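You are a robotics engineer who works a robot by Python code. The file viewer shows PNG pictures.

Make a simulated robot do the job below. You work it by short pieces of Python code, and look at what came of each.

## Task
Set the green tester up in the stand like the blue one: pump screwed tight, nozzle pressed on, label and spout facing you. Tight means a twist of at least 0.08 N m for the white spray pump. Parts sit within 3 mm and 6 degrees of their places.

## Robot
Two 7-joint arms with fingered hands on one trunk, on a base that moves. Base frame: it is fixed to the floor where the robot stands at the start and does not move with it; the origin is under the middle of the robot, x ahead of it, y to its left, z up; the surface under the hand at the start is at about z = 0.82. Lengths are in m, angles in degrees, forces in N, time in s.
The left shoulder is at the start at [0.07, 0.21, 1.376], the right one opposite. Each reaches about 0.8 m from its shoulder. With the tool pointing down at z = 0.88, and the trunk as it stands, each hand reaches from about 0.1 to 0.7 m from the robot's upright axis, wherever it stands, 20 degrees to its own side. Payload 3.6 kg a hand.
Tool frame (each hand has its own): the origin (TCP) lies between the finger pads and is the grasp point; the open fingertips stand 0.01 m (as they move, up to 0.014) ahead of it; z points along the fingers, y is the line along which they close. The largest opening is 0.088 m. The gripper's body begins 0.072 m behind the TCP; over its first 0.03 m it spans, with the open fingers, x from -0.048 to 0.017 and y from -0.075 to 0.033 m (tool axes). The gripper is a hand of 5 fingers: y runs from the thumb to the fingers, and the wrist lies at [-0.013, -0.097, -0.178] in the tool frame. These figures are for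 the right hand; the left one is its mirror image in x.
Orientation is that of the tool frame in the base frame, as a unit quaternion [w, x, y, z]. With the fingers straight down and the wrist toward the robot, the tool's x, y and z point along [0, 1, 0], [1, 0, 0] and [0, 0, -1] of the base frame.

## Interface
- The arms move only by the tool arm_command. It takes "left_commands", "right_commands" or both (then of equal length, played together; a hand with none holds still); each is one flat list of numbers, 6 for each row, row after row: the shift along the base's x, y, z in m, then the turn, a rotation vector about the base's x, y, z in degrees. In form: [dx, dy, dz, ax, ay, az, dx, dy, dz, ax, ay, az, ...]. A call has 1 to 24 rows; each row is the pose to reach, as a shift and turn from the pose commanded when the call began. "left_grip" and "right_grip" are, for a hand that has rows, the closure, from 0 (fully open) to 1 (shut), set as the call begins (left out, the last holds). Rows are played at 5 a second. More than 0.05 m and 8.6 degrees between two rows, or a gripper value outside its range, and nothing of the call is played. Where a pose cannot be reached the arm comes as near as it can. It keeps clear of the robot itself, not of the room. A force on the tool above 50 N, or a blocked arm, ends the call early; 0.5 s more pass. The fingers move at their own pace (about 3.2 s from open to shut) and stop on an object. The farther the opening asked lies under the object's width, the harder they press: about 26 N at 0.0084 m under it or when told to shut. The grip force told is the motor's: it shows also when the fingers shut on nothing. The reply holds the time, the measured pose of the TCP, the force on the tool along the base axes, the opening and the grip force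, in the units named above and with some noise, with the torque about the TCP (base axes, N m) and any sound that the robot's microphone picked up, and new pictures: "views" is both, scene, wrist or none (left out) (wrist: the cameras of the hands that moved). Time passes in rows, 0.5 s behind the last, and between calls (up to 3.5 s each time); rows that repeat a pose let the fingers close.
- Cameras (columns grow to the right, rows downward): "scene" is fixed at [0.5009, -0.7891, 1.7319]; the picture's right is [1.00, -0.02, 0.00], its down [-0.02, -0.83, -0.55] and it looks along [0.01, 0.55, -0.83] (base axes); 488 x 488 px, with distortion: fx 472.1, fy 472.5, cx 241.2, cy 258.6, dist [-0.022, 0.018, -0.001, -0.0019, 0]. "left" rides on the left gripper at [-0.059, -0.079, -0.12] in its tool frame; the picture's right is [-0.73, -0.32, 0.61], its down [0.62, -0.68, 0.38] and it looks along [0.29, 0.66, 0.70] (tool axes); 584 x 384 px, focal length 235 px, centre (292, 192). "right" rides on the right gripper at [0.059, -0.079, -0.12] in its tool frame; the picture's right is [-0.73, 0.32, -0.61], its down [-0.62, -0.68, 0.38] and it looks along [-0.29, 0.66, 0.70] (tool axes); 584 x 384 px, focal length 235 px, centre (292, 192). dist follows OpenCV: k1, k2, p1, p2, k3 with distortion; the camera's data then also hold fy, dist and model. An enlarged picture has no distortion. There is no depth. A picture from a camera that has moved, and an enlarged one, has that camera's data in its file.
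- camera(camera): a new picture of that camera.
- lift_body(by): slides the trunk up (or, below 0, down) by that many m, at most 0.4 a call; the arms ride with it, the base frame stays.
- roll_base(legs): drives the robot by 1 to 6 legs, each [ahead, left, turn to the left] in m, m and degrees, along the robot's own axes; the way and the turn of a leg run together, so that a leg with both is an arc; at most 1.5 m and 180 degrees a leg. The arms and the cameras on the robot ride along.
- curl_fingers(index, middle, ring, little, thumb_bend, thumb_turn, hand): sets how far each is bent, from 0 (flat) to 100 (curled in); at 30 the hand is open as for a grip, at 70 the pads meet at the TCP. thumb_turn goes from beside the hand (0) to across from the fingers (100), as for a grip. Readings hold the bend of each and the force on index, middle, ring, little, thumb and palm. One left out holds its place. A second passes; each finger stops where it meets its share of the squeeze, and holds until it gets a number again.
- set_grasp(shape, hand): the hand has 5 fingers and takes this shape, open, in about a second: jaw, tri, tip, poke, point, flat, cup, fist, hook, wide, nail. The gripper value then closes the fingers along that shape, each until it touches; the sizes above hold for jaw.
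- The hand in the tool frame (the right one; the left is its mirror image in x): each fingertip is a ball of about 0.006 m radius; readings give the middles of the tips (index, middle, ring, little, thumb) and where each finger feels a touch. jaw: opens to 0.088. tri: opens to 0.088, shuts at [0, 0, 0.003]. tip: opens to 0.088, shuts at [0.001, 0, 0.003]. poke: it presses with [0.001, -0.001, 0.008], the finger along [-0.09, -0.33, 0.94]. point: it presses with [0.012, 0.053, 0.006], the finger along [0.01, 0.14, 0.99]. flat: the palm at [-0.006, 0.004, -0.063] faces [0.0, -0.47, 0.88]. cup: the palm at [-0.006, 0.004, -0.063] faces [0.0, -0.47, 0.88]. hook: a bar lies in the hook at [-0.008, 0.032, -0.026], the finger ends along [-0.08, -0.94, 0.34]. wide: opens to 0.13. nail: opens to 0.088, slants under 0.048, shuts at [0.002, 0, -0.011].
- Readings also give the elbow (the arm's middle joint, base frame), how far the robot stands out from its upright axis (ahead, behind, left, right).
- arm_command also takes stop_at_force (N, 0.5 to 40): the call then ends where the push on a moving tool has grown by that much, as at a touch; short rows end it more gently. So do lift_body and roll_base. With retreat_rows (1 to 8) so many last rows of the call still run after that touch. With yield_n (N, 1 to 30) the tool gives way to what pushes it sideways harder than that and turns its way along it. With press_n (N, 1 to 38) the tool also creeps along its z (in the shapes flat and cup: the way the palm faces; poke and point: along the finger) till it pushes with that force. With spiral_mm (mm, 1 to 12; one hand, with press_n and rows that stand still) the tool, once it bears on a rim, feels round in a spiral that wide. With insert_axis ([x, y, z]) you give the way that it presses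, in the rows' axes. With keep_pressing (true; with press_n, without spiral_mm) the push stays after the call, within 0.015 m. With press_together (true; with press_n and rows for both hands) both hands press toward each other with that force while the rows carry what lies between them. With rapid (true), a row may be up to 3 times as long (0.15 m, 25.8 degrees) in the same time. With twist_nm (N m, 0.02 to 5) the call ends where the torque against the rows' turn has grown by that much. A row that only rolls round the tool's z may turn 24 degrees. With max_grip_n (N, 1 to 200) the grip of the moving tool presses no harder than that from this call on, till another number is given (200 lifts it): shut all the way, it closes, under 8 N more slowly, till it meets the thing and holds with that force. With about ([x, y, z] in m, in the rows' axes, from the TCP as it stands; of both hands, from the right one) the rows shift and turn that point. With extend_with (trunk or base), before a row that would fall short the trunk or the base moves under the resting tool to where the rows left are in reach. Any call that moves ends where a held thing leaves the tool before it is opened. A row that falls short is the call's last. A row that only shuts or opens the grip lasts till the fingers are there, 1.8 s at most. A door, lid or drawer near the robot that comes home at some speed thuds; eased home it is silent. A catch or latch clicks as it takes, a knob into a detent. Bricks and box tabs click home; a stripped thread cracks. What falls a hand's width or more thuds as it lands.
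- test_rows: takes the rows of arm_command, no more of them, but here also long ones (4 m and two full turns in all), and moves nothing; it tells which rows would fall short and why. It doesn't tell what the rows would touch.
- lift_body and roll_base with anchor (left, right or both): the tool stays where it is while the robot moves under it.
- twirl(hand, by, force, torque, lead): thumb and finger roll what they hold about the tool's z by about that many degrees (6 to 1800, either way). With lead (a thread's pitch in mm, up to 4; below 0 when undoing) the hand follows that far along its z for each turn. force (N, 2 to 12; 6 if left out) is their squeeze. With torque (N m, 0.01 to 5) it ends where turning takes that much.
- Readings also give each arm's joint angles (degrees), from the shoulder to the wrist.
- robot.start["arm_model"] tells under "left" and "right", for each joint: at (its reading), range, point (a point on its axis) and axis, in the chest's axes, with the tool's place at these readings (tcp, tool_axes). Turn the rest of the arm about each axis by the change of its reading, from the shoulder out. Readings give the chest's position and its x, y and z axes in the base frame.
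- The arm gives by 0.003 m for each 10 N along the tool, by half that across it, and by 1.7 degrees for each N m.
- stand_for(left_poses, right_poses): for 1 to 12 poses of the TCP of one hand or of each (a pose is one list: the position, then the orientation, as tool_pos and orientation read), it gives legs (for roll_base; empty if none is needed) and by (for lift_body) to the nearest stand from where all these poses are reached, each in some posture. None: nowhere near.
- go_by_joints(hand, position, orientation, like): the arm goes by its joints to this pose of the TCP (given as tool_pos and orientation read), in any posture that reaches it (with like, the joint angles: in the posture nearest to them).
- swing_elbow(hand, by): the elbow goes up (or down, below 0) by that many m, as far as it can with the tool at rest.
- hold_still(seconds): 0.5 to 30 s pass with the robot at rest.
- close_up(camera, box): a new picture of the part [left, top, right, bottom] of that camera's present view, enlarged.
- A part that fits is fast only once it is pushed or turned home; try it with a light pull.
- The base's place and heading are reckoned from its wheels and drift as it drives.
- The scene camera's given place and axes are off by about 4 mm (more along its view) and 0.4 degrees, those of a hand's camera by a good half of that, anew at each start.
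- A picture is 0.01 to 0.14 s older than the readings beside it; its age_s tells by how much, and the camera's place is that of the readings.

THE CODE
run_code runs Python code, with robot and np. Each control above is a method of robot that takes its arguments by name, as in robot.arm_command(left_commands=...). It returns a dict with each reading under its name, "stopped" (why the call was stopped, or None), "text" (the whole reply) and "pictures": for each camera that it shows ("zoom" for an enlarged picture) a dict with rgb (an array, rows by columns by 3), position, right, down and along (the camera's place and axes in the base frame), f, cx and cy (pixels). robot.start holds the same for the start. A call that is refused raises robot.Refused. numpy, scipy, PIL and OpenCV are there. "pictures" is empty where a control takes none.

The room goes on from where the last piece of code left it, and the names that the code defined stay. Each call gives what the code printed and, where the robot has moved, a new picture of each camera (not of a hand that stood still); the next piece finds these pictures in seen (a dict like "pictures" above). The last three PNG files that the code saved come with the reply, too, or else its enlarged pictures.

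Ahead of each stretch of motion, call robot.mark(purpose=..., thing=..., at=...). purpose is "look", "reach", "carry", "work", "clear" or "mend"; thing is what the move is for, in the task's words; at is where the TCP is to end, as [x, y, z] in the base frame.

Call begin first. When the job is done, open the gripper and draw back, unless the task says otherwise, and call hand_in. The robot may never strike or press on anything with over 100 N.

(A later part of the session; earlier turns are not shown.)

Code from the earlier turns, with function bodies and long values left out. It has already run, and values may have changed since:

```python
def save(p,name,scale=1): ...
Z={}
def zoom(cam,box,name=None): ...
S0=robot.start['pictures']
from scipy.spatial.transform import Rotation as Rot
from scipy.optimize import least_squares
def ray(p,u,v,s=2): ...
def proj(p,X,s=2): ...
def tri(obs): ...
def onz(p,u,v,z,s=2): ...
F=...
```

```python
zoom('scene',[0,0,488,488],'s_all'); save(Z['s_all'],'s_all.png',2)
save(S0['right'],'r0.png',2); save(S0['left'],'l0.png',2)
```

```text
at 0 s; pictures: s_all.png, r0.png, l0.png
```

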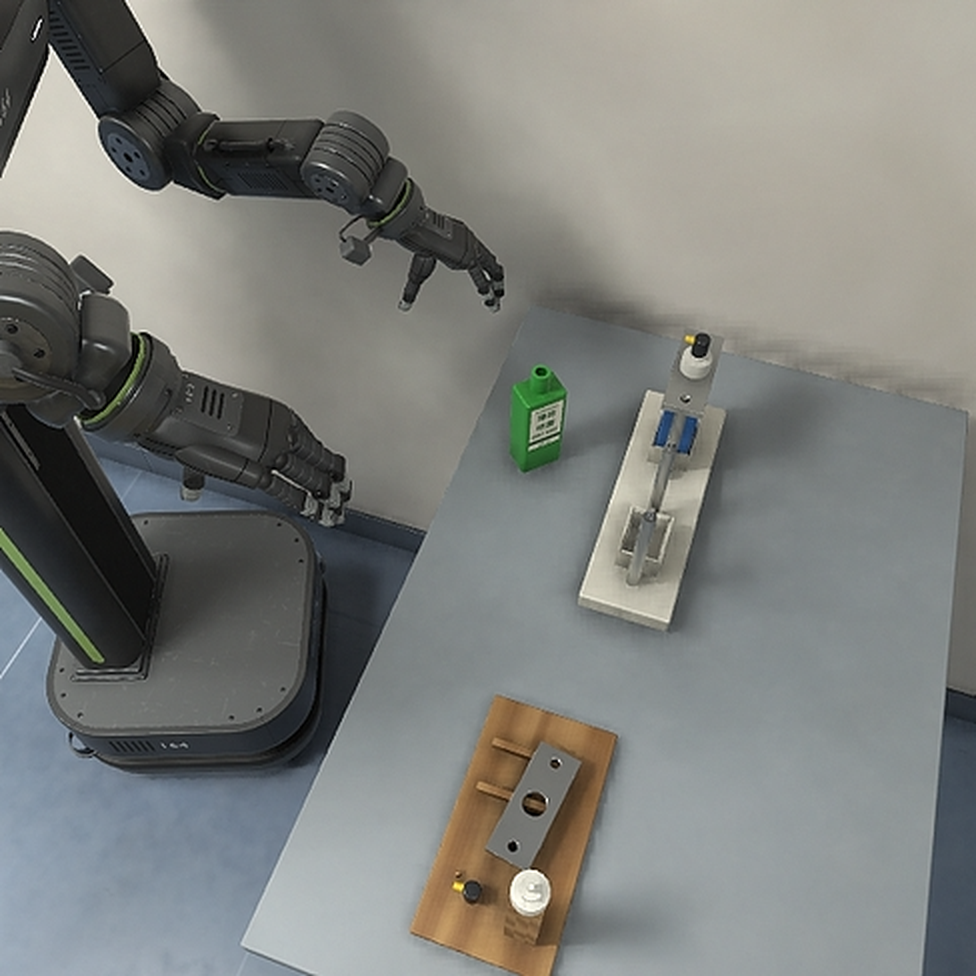

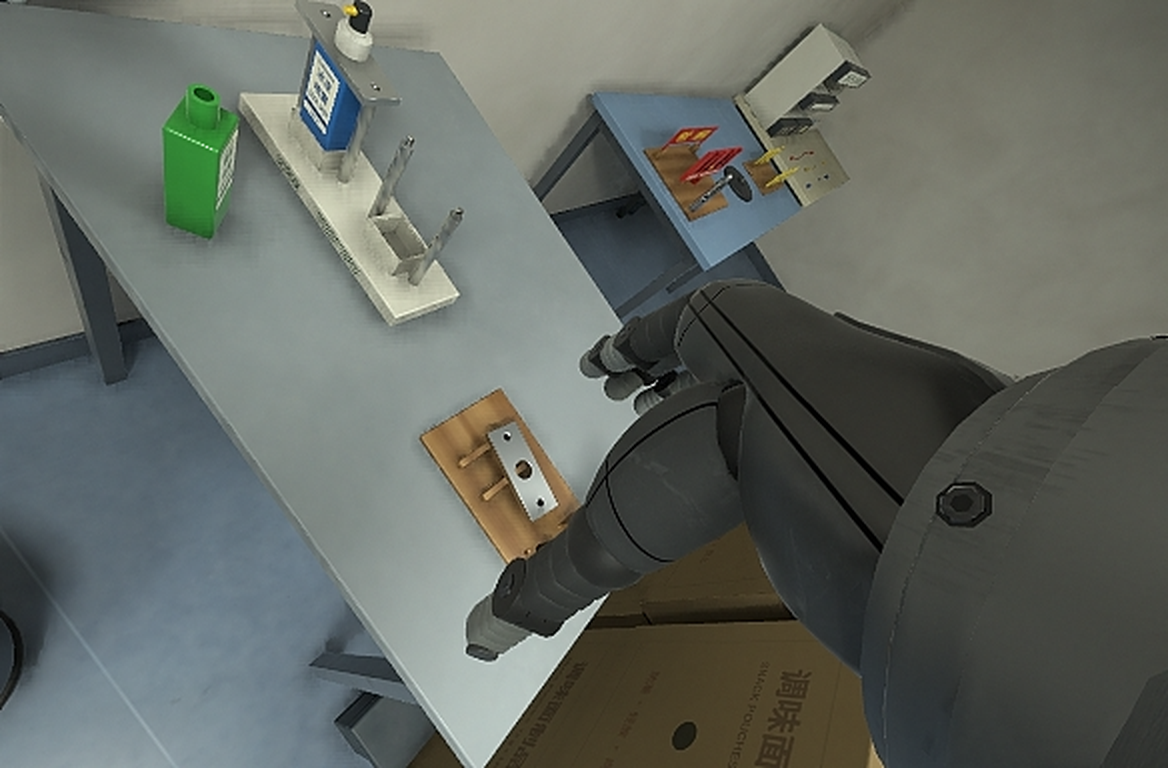

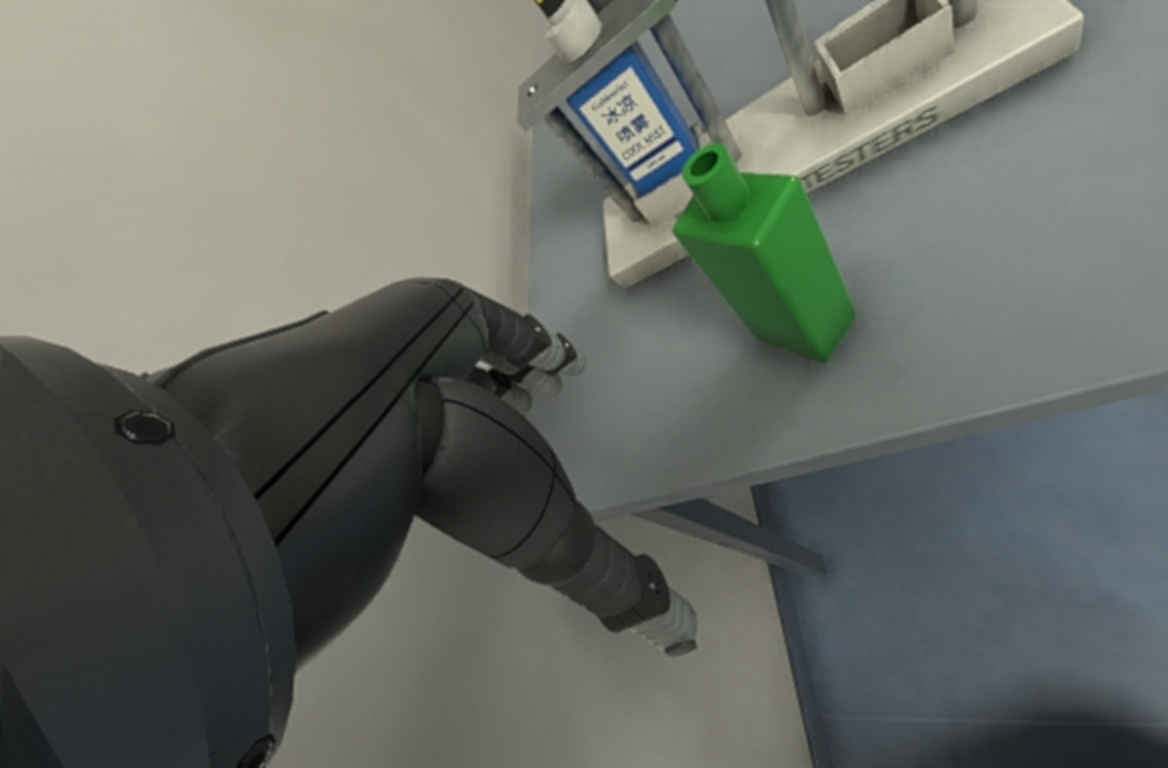

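```python
Z['r0']=S0['right'];Z['l0']=S0['left']
for n,(u,v) in dict(FL=(533,306),FR=(242,944),BL=(968,412)).items(): print(n,onz('s_all',u,v,0.822))
print('legL',onz('r0',116,380,0),onz('l0',822,570,0),'legR',onz('r0',315,660,0))
print('wall',onz('r0',0,378,0),onz('r0',150,336,0),onz('l0',815,760,0),onz('s_all',410,553,0))
print('thing',onz('r0',335,720,0.2),onz('r0',365,695,0.0))
AM=robot.start['arm_model']
def fk(hand,q,full=False):
    m=AM[hand];R=np.eye(3);t=np.zeros(3);pts=[]
    for i in range(7):
        a=np.array(m['axis'][i]);p=np.array(m['point'][i])
        pts.append(R@p+t)
        Ri=Rot.from_rotvec(a/np.linalg.norm(a)*np.radians(q[i]-m['at'][i])).as_matrix()
        t=R@(p-Ri@p)+t;R=R@Ri
    T=R@np.array(m['tcp'])+t;RR=R@np.array(m['tool_axes']).T
    return (T,RR,pts) if full else (T,RR)
R0=np.array([[0,1,0],[1,0,0],[0,0,-1.]]).T
def Rz(a): return Rot.from_euler('z',a,degrees=True).as_matrix()
def Ryaw(a): return Rz(a)@R0
def quat(R):
    q=Rot.from_matrix(R).as_quat();return [q[3],q[0],q[1],q[2]]
def q2R(q): return Rot.from_quat([q[1],q[2],q[3],q[0]]).as_matrix()
def ik(hand,P,R,base,q0,cz=1.377,w=0.002):
    B=Rz(base[2]);Pc=B.T@(np.array(P)-np.array([base[0],base[1],cz]));Rc=B.T@R
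    lo,hi=np.array(AM[hand]['range']).T
    q0=np.clip(q0,lo+.1,hi-.1)
    def f(q):
        T,RR=fk(hand,q)
        return np.r_[(T-Pc)*1000,np.degrees(Rot.from_matrix(RR@Rc.T).as_rotvec())*3,w*(q-q0)]
    s=least_squares(f,q0,bounds=(lo,hi),max_nfev=100)
    return s.x,np.linalg.norm(s.fun[:6])
poses={'bottle':([0.582,-0.101,0.925],115),'bottle_up':([0.582,-0.101,1.0],115),'mid':([0.6,-0.2,1.0],50),'pocket_up':([0.694,-0.247,1.0],-20.5),'pocket':([0.694,-0.247,0.95],-20.5),
'plate':([0.558,-0.528,0.845],-30),'pump':([0.55,-0.6,0.93],-20),'pump_up':([0.55,-0.6,1.05],-20),'pump_over':([0.694,-0.247,1.11],-20),'scr0':([0.694,-0.247,1.0],70),'scr1':([0.694,-0.247,1.0],-70),'noz':([0.497,-0.61,0.85],-20)}
for base in [(0.15,-0.1,0),(0.2,-0.1,-10),(0.2,-0.05,-20),(0.2,-0.15,0)]:
    q=np.array(robot.start['right_joint angles']);print(base)
    for k,(P,y) in poses.items():
        q,e=ik('right',P,Ryaw(y),base,q);print('  ',k,q.round(0),round(e,1))
print(robot.stand_for(right_poses=[list(P)+quat(Ryaw(y)) for P,y in poses.values()])['text'])
```

```text
FL [0.5968 0.1591 0.822 ]
FR [ 0.2915 -0.6387  0.822 ]
BL [ 1.1337 -0.0425  0.822 ]
legL [0.6261 0.0959 0.    ] [0.6212 0.097  0.    ] legR [ 0.3536 -0.6033  0.    ]
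wall [0.52   0.2167 0.    ] [0.7436 0.1318 0.    ] [0.3676 0.3025 0.    ] [0.3752 0.2695 0.    ]
thing [ 0.278  -0.6582  0.2   ] [ 0.3383 -0.7435  0.    ]
(0.15, -0.1, 0)
   bottle [ 33.  13. -47.  74.  68. -81. -79.] 0.0
   bottle_up [ 42.  20. -56.  86.  78. -81. -67.] 0.0
   mid [ 17.  33. -35. 111.  43. -67.  -9.] 0.0
   pocket_up [ 15.  -4. -11.  98. -20. -81.  29.] 0.0
   pocket [ 14.   1. -16.  90. -17. -74.  37.] 0.0
   plate [-12.  25.   7.  88.   8. -46.  31.] 0.0
   pump [-19.  42.  15.  94.  35. -48.  16.] 0.0
   pump_up [-23.  49.  28. 110.  42. -66.  20.] 0.0
   pump_over [ 84.  40. -99. 108.  44. -81.  96.] 0.0
   scr0 [ 66.  42. -89.  79. 102. -42. -47.] 0.0
   scr1 [  89.   13. -128.   79.   71.  -81.  145.] 0.0
   noz [  64.   71. -138.   84.  -33.  -26.  154.] 0.0
(0.2, -0.1, -10)
   bottle [ 32.   7. -56.  76.  66. -81. -77.] 0.0
   bottle_up [ 42.  13. -64.  88.  76. -81. -65.] 0.0
   mid [ 18.  26. -42. 114.  40. -71. -10.] 0.0
   pocket_up [ 11.  -9. -20. 100. -23. -81.  28.] 0.0
   pocket [ 10.  -7. -21.  93. -22. -73.  33.] 0.0
   plate [-10.  22.   1.  91.   6. -47.  26.] 0.0
   pump [-13.  39.   7.  98.  33. -51.  12.] 0.0
   pump_up [-14.  47.  17. 114.  40. -69.  18.] 0.0
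   pump_over [  87.   29. -104.  110.   45.  -81.  100.] 0.0
   scr0 [ 71.  34. -98.  83. 101. -39. -43.] 0.0
   scr1 [  90.    2. -129.   82.   72.  -81.  148.] 0.0
   noz [  67.   66. -138.   87.  -30.  -27.  145.] 0.0
(0.2, -0.05, -20)
   bottle [ 39.   4. -64.  69.  73. -81. -85.] 0.0
   bottle_up [ 49.   9. -71.  81.  84. -81. -73.] 0.0
   mid [ 31.  28. -54. 106.  51. -65. -15.] 0.0
   pocket_up [ 34.  13. -54.  93.   5. -81.  54.] 0.0
   pocket [ 32.  12. -56.  86.   3. -73.  56.] 0.0
   plate [ 12.  40. -36.  78.  15. -40.  45.] 0.0
   pump [ 16.  54. -34.  83.  44. -39.  20.] 0.0
   pump_up [ 19.  66. -29.  99.  52. -52.  25.] 0.0
   pump_over [ 76.  24. -90. 103.  40. -81.  83.] 0.0
   scr0 [ 61.  23. -79.  69.  96. -55. -56.] 0.0
   scr1 [  86.   -1. -124.   75.   66.  -81.  137.] 0.0
   noz [  55.   60. -111.   72.   -6.  -11.  107.] 0.0
(0.2, -0.15, 0)
   bottle [ 27.  10. -50.  82.  61. -79. -71.] 0.0
   bottle_up [ 36.  15. -57.  94.  70. -81. -58.] 0.0
   mid [  9.  24. -34. 120.  31. -74.  -6.] 0.0
   pocket_up [  6. -14. -13. 105. -31. -81.  27.] 0.0
   pocket [  4. -12. -13.  98. -30. -73.  33.] 0.0
   plate [-21.  14.  12. 100.   0. -48.  28.] 0.0
   pump [-29.  32.  21. 109.  27. -52.  17.] 0.0
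   pump_up [-32.  39.  33. 126.  36. -71.  22.] 0.0
   pump_over [  97.   31. -115.  116.   50.  -81.  115.] 0.0
   scr0 [  75.   42. -107.   94.   93.  -30.  -26.] 0.0
   scr1 [  92.    6. -133.   87.   77.  -81.  157.] 0.0
   noz [  66.   72. -146.   97.  -31.  -40.  151.] 0.0
legs: [[0.15, 0.0, 0.0]]
by: -0.1
at 0 s; pictures: scene
```

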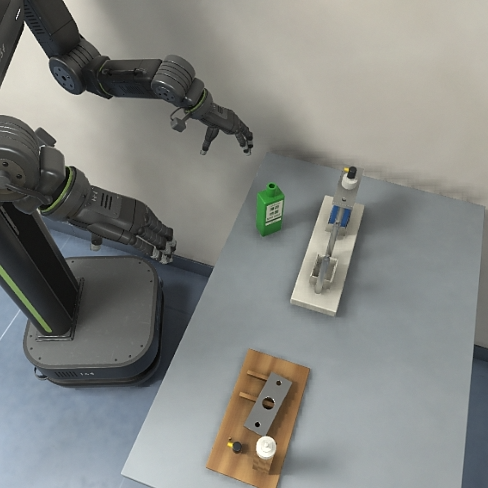

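```python
print('nozzle base',onz('s_pump',312,527,0.831),'peg',onz('s_pump',228,412,0.831))
print('block',onz('s_pump',487,750,0.831),onz('s_pump',668,815,0.831))
for z in (0.89,0.90,0.91,0.92,0.93,0.94,0.95): print(z,onz('s_pump',505,596,z),onz('s_pump',707,671,z),onz('s_pump',649,469,z))
for z in (0.85,0.855,0.86): print(onz('s_pump',309,495,z),onz('s_pump',206,466,z-0.007))
def best_margin(hand,P,R,base,cz=1.377):
    # widest margin to joint limits over elbow postures
    B=Rz(base[2]);Pc=B.T@(np.array(P)-np.array([base[0],base[1],cz]));Rc=B.T@R
    lo,hi=np.array(AM[hand]['range']).T
    q=np.array([20,20,-30,90,20,-60,10.])
    def f(q):
        T,RR,pts=fk(hand,q,True)
        m=np.minimum(q-lo,hi-q)
        return np.r_[(T-Pc)*1000,np.degrees(Rot.from_matrix(RR@Rc.T).as_rotvec())*3,0.1*np.maximum(0,10-m),1.0*(pts[3][2]+0.32)]
    s=least_squares(f,q,bounds=(lo,hi),max_nfev=200)
    return s.x,np.linalg.norm(s.fun[:6]),fk(hand,s.x,True)[2][3]
poses={'bottle':([0.582,-0.101,0.925],115),'bottle_up':([0.582,-0.101,0.97],115),'pocket_up':([0.694,-0.247,0.99],-20.5),'plate_over':([0.694,-0.247,1.015],-20.5),
'plate':([0.558,-0.528,0.845],-30),'pump':([0.55,-0.63,0.93],50),'pump_up':([0.55,-0.63,1.03],50),'pump_over':([0.694,-0.247,1.11],50),'scr0':([0.694,-0.247,1.0],80),'scr1':([0.694,-0.247,1.0],-30),'noz':([0.497,-0.61,0.85],60),'noz2':([0.694,-0.247,1.04],60)}
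for base in [(0.12,-0.08,0),(0.15,-0.12,0),(0.15,-0.18,0),(0.18,-0.15,-10),(0.18,-0.15,-20)]:
    print(base)
    for k,(P,y) in poses.items():
        q,e,el=best_margin('right',P,Ryaw(y),base);print('  %-10s'%k,q.round(0),round(e,1),el.round(2))
```

```text
nozzle base [ 0.4984 -0.6046  0.831 ] peg [ 0.4852 -0.5867  0.831 ]
block [ 0.5249 -0.6381  0.831 ] [ 0.5526 -0.6481  0.831 ]
0.89 [ 0.5268 -0.627   0.89  ] [ 0.556  -0.6381  0.89  ] [ 0.5491 -0.6097  0.89  ]
0.9 [ 0.5265 -0.6289  0.9   ] [ 0.5554 -0.6399  0.9   ] [ 0.5485 -0.6118  0.9   ]
0.91 [ 0.5262 -0.6308  0.91  ] [ 0.5547 -0.6416  0.91  ] [ 0.5479 -0.614   0.91  ]
0.92 [ 0.5259 -0.6328  0.92  ] [ 0.5541 -0.6434  0.92  ] [ 0.5474 -0.6161  0.92  ]
0.93 [ 0.5256 -0.6347  0.93  ] [ 0.5534 -0.6452  0.93  ] [ 0.5468 -0.6182  0.93  ]
0.94 [ 0.5253 -0.6366  0.94  ] [ 0.5528 -0.647   0.94  ] [ 0.5462 -0.6204  0.94  ]
0.95 [ 0.525  -0.6385  0.95  ] [ 0.5521 -0.6488  0.95  ] [ 0.5456 -0.6225  0.95  ]
[ 0.4981 -0.6037  0.85  ] [ 0.4819 -0.5975  0.843 ]
[ 0.4981 -0.6048  0.855 ] [ 0.482  -0.5986  0.848 ]
[ 0.4981 -0.6058  0.86  ] [ 0.4821 -0.5997  0.853 ]
(0.12, -0.08, 0)
  bottle     [ 45.  18. -66.  66.  86. -71. -83.] 0.0 [ 0.29 -0.28 -0.2 ]
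  bottle_up  [ 51.  22. -70.  74.  91. -71. -76.] 0.0 [ 0.3  -0.3  -0.18]
  pocket_up  [ 19. -14.   3.  90. -25. -73.  17.] 0.0 [ 0.19 -0.14 -0.27]
  plate_over [ 20. -15.   4.  93. -27. -76.  15.] 0.0 [ 0.2  -0.13 -0.27]
  plate      [ -2.  14.  21.  80.   8. -47.  10.] 0.0 [ 0.09 -0.29 -0.3 ]
  pump       [  28.   55.  -25.   33.  106.  -71. -101.] 0.0 [ 0.18 -0.45 -0.15]
  pump_up    [ 17.  69. -20.  58. 112. -71. -84.] 0.0 [ 0.13 -0.49 -0.1 ]
  pump_over  [ 47.  38. -41.  90.  67. -71. -18.] 0.0 [ 0.27 -0.38 -0.16]
  scr0       [ 48.  29. -47.  62.  84. -71. -67.] 0.0 [ 0.29 -0.34 -0.17]
  scr1       [ 20. -16.   3.  89. -33. -76.  27.] 0.0 [ 0.2  -0.13 -0.27]
  noz        [  33.   47.  -49.   11.  126.  -72. -127.] 2.7 [ 0.21 -0.42 -0.18]
  noz2       [ 40.  31. -34.  79.  67. -71. -39.] 0.0 [ 0.26 -0.35 -0.19]
(0.15, -0.12, 0)
  bottle     [ 41.  15. -63.  72.  79. -71. -75.] 0.0 [ 0.28 -0.26 -0.22]
  bottle_up  [ 47.  19. -68.  80.  84. -71. -68.] 0.0 [ 0.29 -0.28 -0.2 ]
  pocket_up  [ 13. -15.  -4.  95. -29. -75.  23.] 0.0 [ 0.17 -0.13 -0.28]
  plate_over [ 15. -17.  -3.  98. -30. -79.  20.] 0.0 [ 0.17 -0.12 -0.28]
  plate      [-12.  22.   7.  90.   5. -48.  32.] 0.0 [ 0.04 -0.33 -0.28]
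  pump       [  2.  52.   4.  60.  91. -71. -87.] 0.0 [ 0.11 -0.45 -0.19]
  pump_up    [ -9.  65.   9.  77. 101. -71. -74.] 0.0 [ 0.08 -0.49 -0.13]
  pump_over  [ 45.  38. -44.  99.  63. -71.  -8.] 0.0 [ 0.27 -0.38 -0.16]
  scr0       [ 42.  29. -44.  74.  77. -71. -58.] 0.0 [ 0.27 -0.34 -0.19]
  scr1       [ 15. -18.  -4.  94. -36. -79.  31.] 0.0 [ 0.17 -0.11 -0.27]
  noz        [   1.   46.    1.   51.   92.  -71. -106.] 0.0 [ 0.1  -0.43 -0.21]
  noz2       [ 36.  30. -36.  89.  62. -71. -30.] 0.0 [ 0.25 -0.35 -0.21]
(0.15, -0.18, 0)
  bottle     [ 41.   5. -62.  64.  74. -71. -74.] 0.0 [ 0.28 -0.21 -0.22]
  bottle_up  [ 47.   9. -67.  72.  79. -71. -66.] 0.0 [ 0.3  -0.23 -0.2 ]
  pocket_up  [ 15. -16. -13.  90. -33. -77.  32.] 0.0 [ 0.17 -0.12 -0.27]
  plate_over [ 16. -18. -12.  93. -34. -80.  29.] 0.0 [ 0.18 -0.11 -0.27]
  plate      [-13.  22.  -2.  95.  -4. -52.  45.] 0.0 [ 0.03 -0.32 -0.28]
  pump       [ -5.  45.  11.  76.  81. -71. -75.] 0.0 [ 0.08 -0.43 -0.21]
  pump_up    [-13.  58.  15.  91.  91. -71. -62.] 0.0 [ 0.06 -0.47 -0.16]
  pump_over  [ 49.  31. -50.  98.  57. -71.  -1.] 0.0 [ 0.29 -0.35 -0.16]
  scr0       [ 42.  21. -44.  74.  70. -71. -52.] 0.0 [ 0.28 -0.3  -0.2 ]
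  scr1       [ 17. -20. -12.  88. -40. -81.  41.] 0.0 [ 0.18 -0.1  -0.27]
  noz        [ -8.  38.  10.  68.  80. -71. -95.] 0.0 [ 0.07 -0.4  -0.24]
  noz2       [ 38.  23. -39.  88.  56. -71. -24.] 0.0 [ 0.26 -0.31 -0.21]
(0.18, -0.15, -10)
  bottle     [ 43.   1. -70.  65.  76. -71. -76.] 0.0 [ 0.28 -0.19 -0.22]
  bottle_up  [ 49.   5. -74.  73.  82. -71. -68.] 0.0 [ 0.31 -0.2  -0.2 ]
  pocket_up  [ 14. -16. -22.  90. -29. -77.  31.] 0.0 [ 0.16 -0.11 -0.28]
  plate_over [ 14. -18. -20.  93. -30. -80.  28.] 0.0 [ 0.17 -0.1  -0.27]
  plate      [ -7.  22.  -9.  93.  -1. -51.  39.] 0.0 [ 0.06 -0.32 -0.29]
  pump       [ 10.  46.  -7.  70.  84. -71. -79.] 0.0 [ 0.13 -0.43 -0.21]
  pump_up    [  9.  61.  -9.  85.  95. -71. -66.] 0.0 [ 0.12 -0.47 -0.15]
  pump_over  [ 52.  25. -55.  97.  59. -71.  -5.] 0.0 [ 0.31 -0.32 -0.16]
  scr0       [ 46.  16. -52.  72.  73. -71. -55.] 0.0 [ 0.3  -0.27 -0.2 ]
  scr1       [ 14. -20. -21.  89. -37. -81.  39.] 0.0 [ 0.17 -0.1  -0.27]
  noz        [  5.  41.  -6.  62.  84. -71. -98.] 0.0 [ 0.12 -0.41 -0.23]
  noz2       [ 41.  18. -46.  87.  58. -71. -27.] 0.0 [ 0.28 -0.29 -0.21]
(0.18, -0.15, -20)
  bottle     [ 47. -13. -76.  49.  81. -71. -84.] 0.0 [ 0.29 -0.11 -0.2 ]
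  bottle_up  [ 53.  -9. -81.  60.  87. -71. -76.] 0.0 [ 0.31 -0.13 -0.18]
  pocket_up  [  71.    3. -105.   80.   34.  -71.   96.] 0.0 [ 0.36 -0.19 -0.11]
  plate_over [  77.    3. -108.   83.   39.  -71.   99.] 0.0 [ 0.37 -0.19 -0.08]
  plate      [  3.  18. -19.  86.  -2. -51.  35.] 0.0 [ 0.11 -0.29 -0.29]
  pump       [ 28.  40. -26.  61.  83. -71. -80.] 0.0 [ 0.21 -0.39 -0.2 ]
  pump_up    [ 35.  54. -36.  78.  94. -71. -66.] 0.0 [ 0.2  -0.44 -0.15]
  pump_over  [ 56.  11. -58.  86.  60. -71. -11.] 0.0 [ 0.33 -0.24 -0.16]
  scr0       [ 51.   2. -57.  56.  74. -71. -63.] 0.0 [ 0.32 -0.19 -0.18]
  scr1       [  80.   -3. -117.   78.   46.  -71.  111.] 0.0 [ 0.37 -0.16 -0.06]
  noz        [ 22.  35. -23.  53.  83. -71. -99.] 0.0 [ 0.19 -0.38 -0.23]
  noz2       [ 46.   5. -51.  75.  58. -71. -34.] 0.0 [ 0.3  -0.21 -0.2 ]
at 0 s; pictures: none, as the robot has not moved
```

```python
from scipy.spatial.transform import Slerp, RotationSpline
from scipy.interpolate import PchipInterpolator
ST={'r':robot.start}
def pose(h): r=ST['r'];return np.array(r[h+'_tool_pos']),q2R(r[h+'_orientation'])
def ypr(R):
    return Rot.from_matrix(R@R0.T).as_euler('ZYX',degrees=True)
def show(r,h='right'):
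    ST['r']=r
    print('t',r['t'],'stopped:',r['stopped'])
    print(' pos',r[h+'_tool_pos'],'ypr',ypr(q2R(r[h+'_orientation'])).round(2),'F',r[h+'_force'],'T',r[h+'_wrist_torque'])
    print(' w',r[h+'_gripper_width'],'gf',r[h+'_gripper_force'],'ff',r[h+'_finger forces'],'q',r[h+'_joint angles'])
    ex=[k for k in r if k not in robot.start]
    if ex: print({k:r[k] for k in ex})
    return r
def path(h,wps,n=None,step=0.035,astep=7.5,start=None,ease=True):
    P0,Rs=start if start is not None else pose(h)
    Ps=np.array([P0]+[w[0] for w in wps],float);RR=Rot.from_matrix([Rs]+[w[1] for w in wps])
    rv=np.degrees((RR*RR[0].inv()).as_rotvec())
    d=np.maximum(np.linalg.norm(np.diff(Ps,axis=0),axis=1)/step,np.linalg.norm(np.diff(rv,axis=0),axis=1)/astep)+1e-6
    s=np.r_[0,np.cumsum(d)]
    f=PchipInterpolator(s,np.c_[Ps-P0,rv])
    nn=n or max(2,int(np.ceil(s[-1]))+1)
    while True:
        w=np.ones(nn)
        if ease and nn>=4: w[0]=w[-1]=0.45; w[1]=w[-2]=0.85
        rows=f(np.cumsum(w)/w.sum()*s[-1])
        dd=np.diff(np.r_[np.zeros((1,6)),rows],axis=0)
        if np.linalg.norm(dd[:,:3],axis=1).max()<0.049 and np.linalg.norm(dd[:,3:],axis=1).max()<8.5: break
        nn+=1
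    return rows
def fl(rows): return [float(round(x,5)) for x in np.ravel(rows)]
def Ry(a): return Rot.from_euler('y',a,degrees=True).as_matrix()
def Rx(a): return Rot.from_euler('x',a,degrees=True).as_matrix()
PL=np.array([0.51,0.045,1.07]);RL=Rz(-35)@Ry(-40)@R0
rowsL=path('left',[(PL,RL)]);print(len(rowsL))
print(robot.test_rows(left_commands=fl(rowsL))['text'])
q=np.array(robot.start['left_joint angles'])
for b in [(0,0,0),(0.075,-0.06,0),(0.15,-0.12,0)]:
    q,e=ik('left',PL,RL,b,q);pts=np.array(fk('left',q,True)[2])+[b[0],b[1],1.377];print(q.round(0),e,pts[[3,5]],pts[[3,5],:2]@[0.357,0.934])
```

```text
9
every row is in reach
left fingertips at the last pose, as now bent (base frame): [[0.538, 0.02, 1.101], [0.548, 0.03, 1.101], [0.554, 0.043, 1.103], [0.552, 0.06, 1.114], [0.479, 0.067, 1.038]]
[ 14.  34. -42. 113.   5. -25.  30.] 0.00018524559628345822 [[0.1526 0.366  1.1233]
 [0.3628 0.1634 1.144 ]] [0.3963 0.2822]
[ -6.  45. -30. 127.   3. -20.  33.] 5.4025978956183795e-05 [[0.1462 0.3602 1.1491]
 [0.3628 0.1634 1.144 ]] [0.3886 0.2822]
[-35.  52.  -9. 135.   1.  -7.  33.] 8.658204911411125e-05 [[0.1304 0.3312 1.2027]
 [0.3628 0.1634 1.144 ]] [0.3559 0.2822]
at 0 s; pictures: scene
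```

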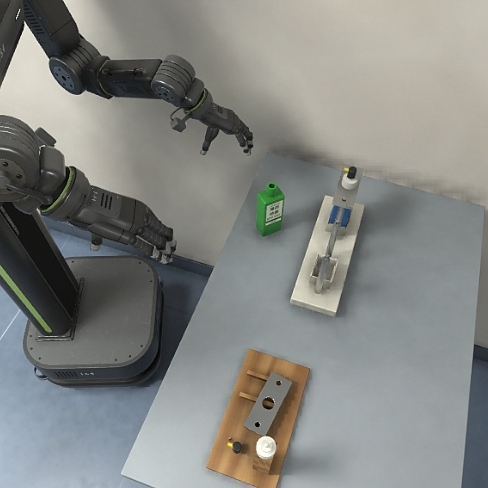

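```python
PL=np.array([0.35,0.15,1.03]);RL=Rz(-15)@Ry(-35)@R0
rowsL=path('left',[(PL,RL)],step=0.03);print(len(rowsL))
print(robot.test_rows(left_commands=fl(rowsL))['text'])
q=np.array(robot.start['left_joint angles']);P0,Rs=pose('left')
for row in rowsL:
    q,e=ik('left',P0+row[:3],Rot.from_rotvec(row[3:],degrees=True).as_matrix()@Rs,(0,0,0),q);pts=np.array(fk('left',q,True)[2])+[0,0,1.377];print(q.round(0),round(e,2),pts[3],pts[5],pts[[3,5],:2]@[0.357,0.934])
```

```text
9
every row is in reach
left fingertips at the last pose, as now bent (base frame): [[0.388, 0.135, 1.058], [0.393, 0.149, 1.057], [0.395, 0.163, 1.06], [0.388, 0.178, 1.072], [0.311, 0.161, 1.001]]
[ 10.  -3. -34. 101. -18. -79.  33.] 0.0 [0.1467 0.1799 1.0807] [0.377  0.0179 1.1603] [0.2204 0.1513]
[  6.   2. -35. 109. -18. -76.  32.] 0.0 [0.123  0.2037 1.0738] [0.3504 0.04   1.158 ] [0.2342 0.1624]
[  0.   7. -35. 116. -18. -71.  32.] 0.0 [0.0947 0.2331 1.0706] [0.3201 0.0662 1.1543] [0.2515 0.1761]
[ -5.  13. -34. 122. -18. -65.  33.] 0.0 [0.0659 0.2637 1.073 ] [0.2907 0.0928 1.1496] [0.2698 0.1905]
[-11.  18. -32. 127. -19. -58.  35.] 0.0 [0.0363 0.2944 1.0815] [0.2625 0.1196 1.144 ] [0.288  0.2054]
[-18.  24. -30. 131. -21. -50.  37.] 0.0 [0.0059 0.3233 1.0961] [0.2355 0.1466 1.1375] [0.3041 0.221 ]
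[-25.  28. -25. 134. -24. -40.  40.] 0.0 [-0.026   0.3466  1.1158] [0.2097 0.1737 1.1304] [0.3144 0.2371]
[-33.  30. -20. 135. -28. -31.  43.] 0.0 [-0.055   0.3584  1.1349] [0.1888 0.1968 1.1238] [0.3151 0.2512]
[-37.  31. -17. 136. -30. -25.  45.] 0.0 [-0.0709  0.3608  1.1451] [0.1781 0.2091 1.1201] [0.3116 0.2589]
at 0 s; pictures: scene
```

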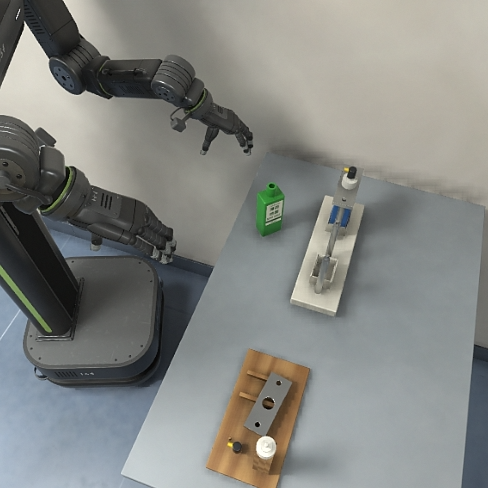

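```python
robot.mark(purpose='clear',thing='green tester',at=[0.39,0.07,1.04])
rowsL=path('left',[([0.39,0.07,1.04],Rz(-6)@Ry(-30)@R0)],step=0.03)
r=show(robot.arm_command(left_commands=fl(rowsL)),'left');print(r['left_elbow'])
if r['stopped'] is None:
    robot.mark(purpose='reach',thing='green tester',at=[0.512,-0.533,1.204])
    r=robot.roll_base(legs=[[0.15,-0.125,0]]);ST['r']=r;print(r['text'])
```

```text
t 1.9 stopped: None
 pos [0.389, 0.0678, 1.0414] ypr [ -6.15 -29.7    0.12] F [0.5, 0.9, 0.1] T [-0.02, 0.01, 0.04]
 w 0.0879 gf 0.1 ff [0.0, 0.0, 0.0, 0.1, 0.0, 0.0] q [-15.5, 20.4, -39.3, 132.6, -38.9, -55.7, 46.3]
{"left joints allow a turn about the tool's z of": [280.0, -40.0]}
[0.0122, 0.3005, 1.0894]
t: 3.9
left_tool_pos: [0.5406, -0.0591, 1.0406]
left_orientation: [0.193, 0.719, 0.645, 0.174]
left_force: [0.0, -0.4, -1.0]
left_wrist_torque: [0.06, 0.03, 0.01]
left_gripper_width: 0.0879
left_gripper_force: 0.0
left_shape: jaw
left_bend: [30.0, 30.0, 30.0, 30.0, 30.0, 97.0]
left_finger forces: [0.0, 0.1, 0.0, 0.1, 0.1, 0.0]
left_fingertips: [[-0.0049, 0.0496, 0.0022], [0.0092, 0.0502, 0.003], [0.0228, 0.0499, 0.0005], [0.0358, 0.0482, -0.0159], [0.0001, -0.0502, 0.0006]]
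left_joint angles: [-15.7, 20.5, -39.2, 132.5, -39.2, -55.2, 46.7]
left_elbow: [0.1606, 0.1743, 1.0838]
right_tool_pos: [0.5131, -0.5409, 1.2017]
right_orientation: [-0.002, 0.708, 0.706, 0.001]
right_force: [0.9, 0.2, 0.4]
right_wrist_torque: [0.04, 0.02, -0.01]
right_gripper_width: 0.0879
right_gripper_force: 0.0
right_shape: jaw
right_bend: [30.0, 30.0, 30.0, 30.0, 30.0, 97.0]
right_finger forces: [0.0, 0.0, 0.0, 0.0, 0.0, 0.0]
right_fingertips: [[0.0052, 0.0497, 0.0021], [-0.0084, 0.05, 0.0025], [-0.0225, 0.05, -0.0001], [-0.036, 0.0479, -0.0157], [0.0002, -0.05, 0.0011]]
right_joint angles: [-41.2, 61.9, 57.0, 133.5, 70.2, -77.8, 19.2]
right_elbow: [0.1513, -0.6144, 1.2715]
trunk travel left (down, up): [-0.912, 0.028]
robot x, y, heading: [0.1481, -0.1273, -0.3]
stands out: [0.444, 0.267, 0.369, 0.564]
chest position: [0.153, -0.129, 1.3759]
chest axes: [[1.0, -0.0019, -0.0019], [0.0019, 1.0, 0.0023], [0.0019, -0.0023, 1.0]]
at 4 s; pictures: scene, right, left
```

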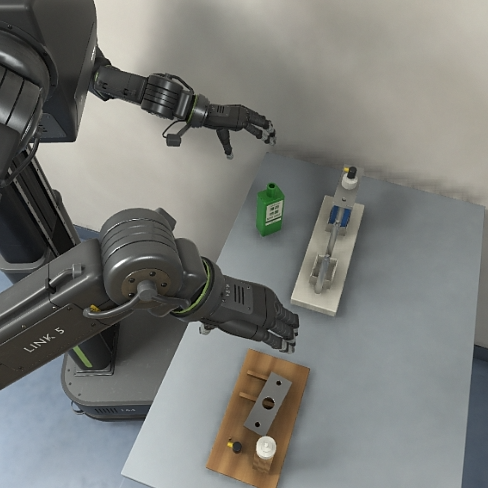

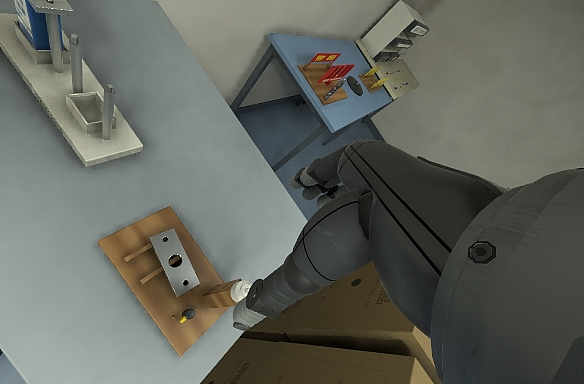

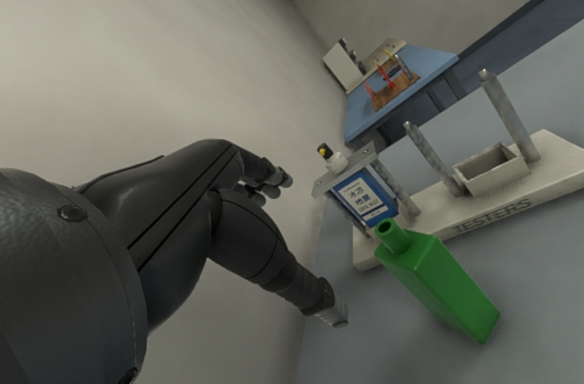

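```python
def zs(cam,box,name,s=2):
    z=zoom(cam,box,name); z['cam']=cam; z['t']=ST['r']['t']
    if cam!='scene': z['tcp']=pose(cam)
    save(z,name+'.png',s); return z
zs('right',[160,270,257,334],'r1_pump');zs('right',[118,222,238,302],'r1_plate');zs('right',[20,20,160,170],'r1_pocket');
```

```text
at 4 s; pictures: r1_pump.png, r1_plate.png, r1_pocket.png
```

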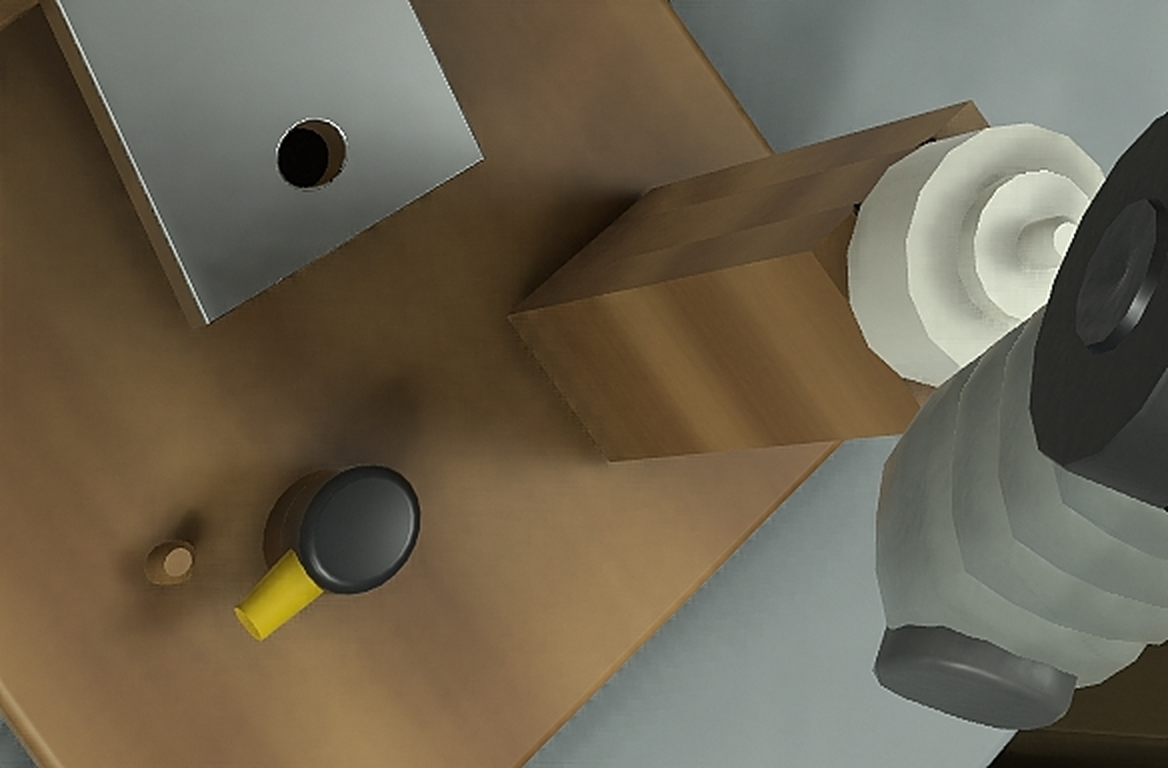

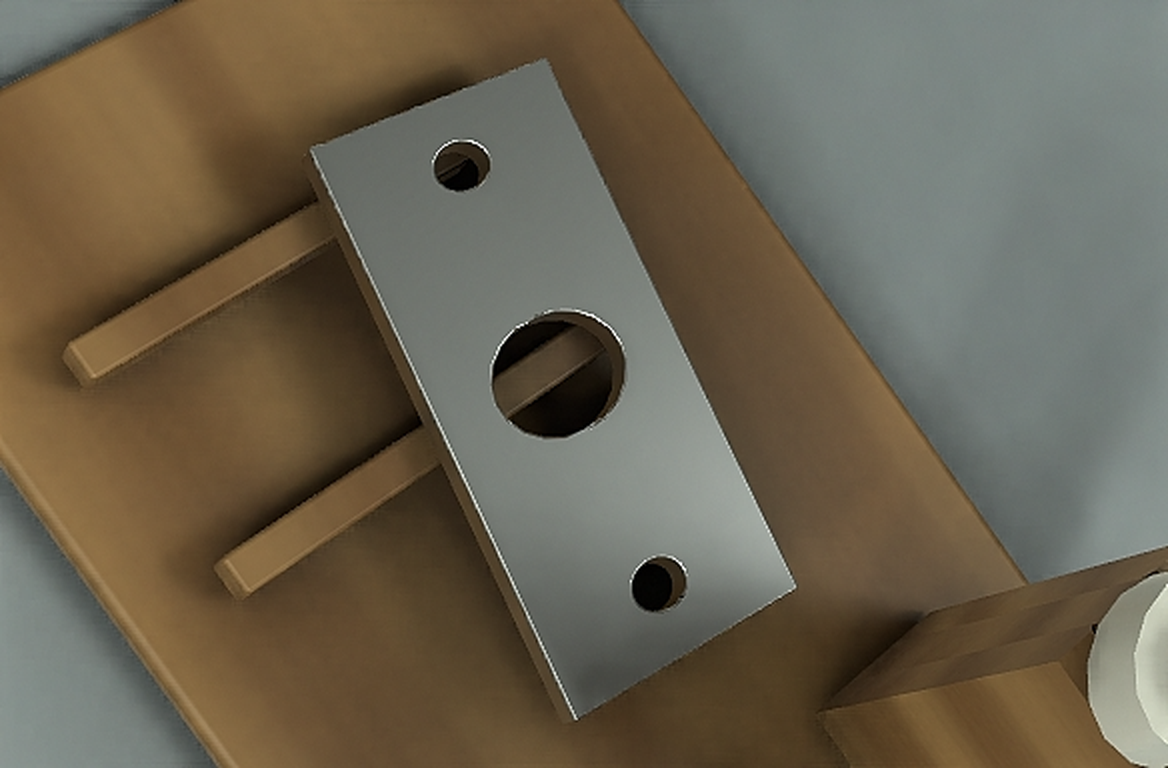

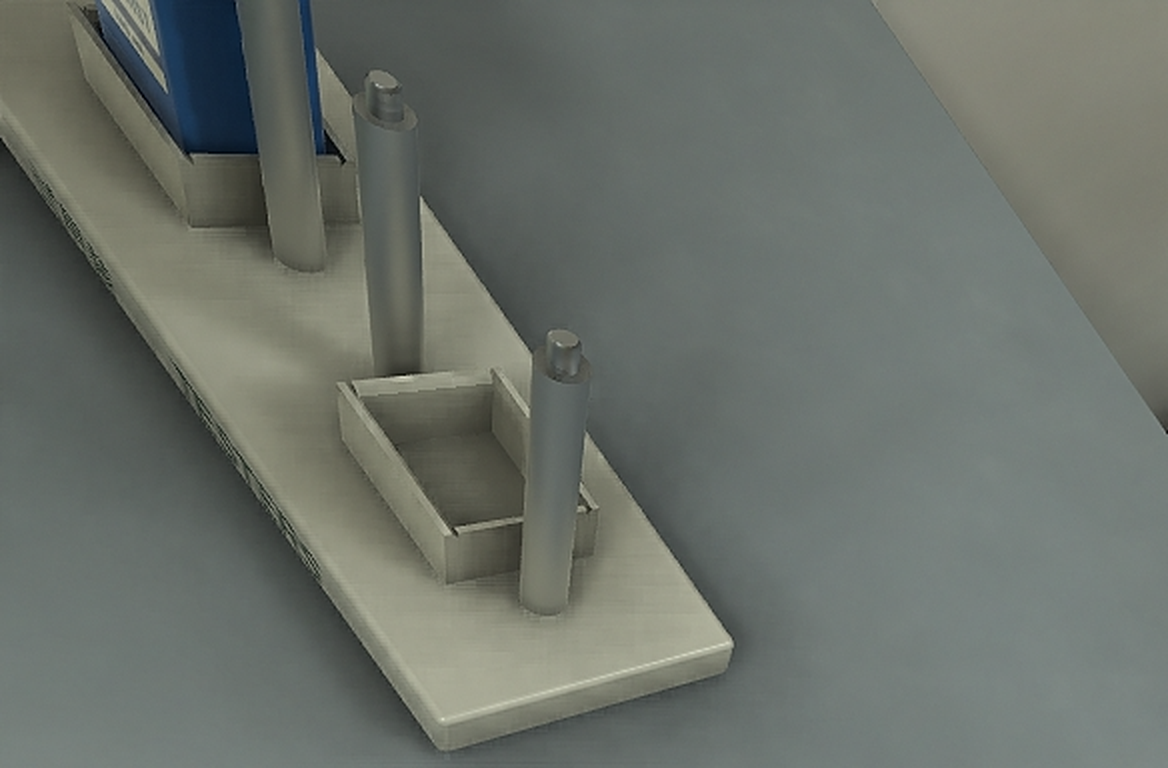

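```python
zs('left',[390,60,560,205],'l1_pocket');zs('left',[295,135,395,201],'l1_blue');zs('left',[360,210,510,350],'l1_green');
```

```text
at 4 s; pictures: l1_pocket.png, l1_blue.png, l1_green.png
```

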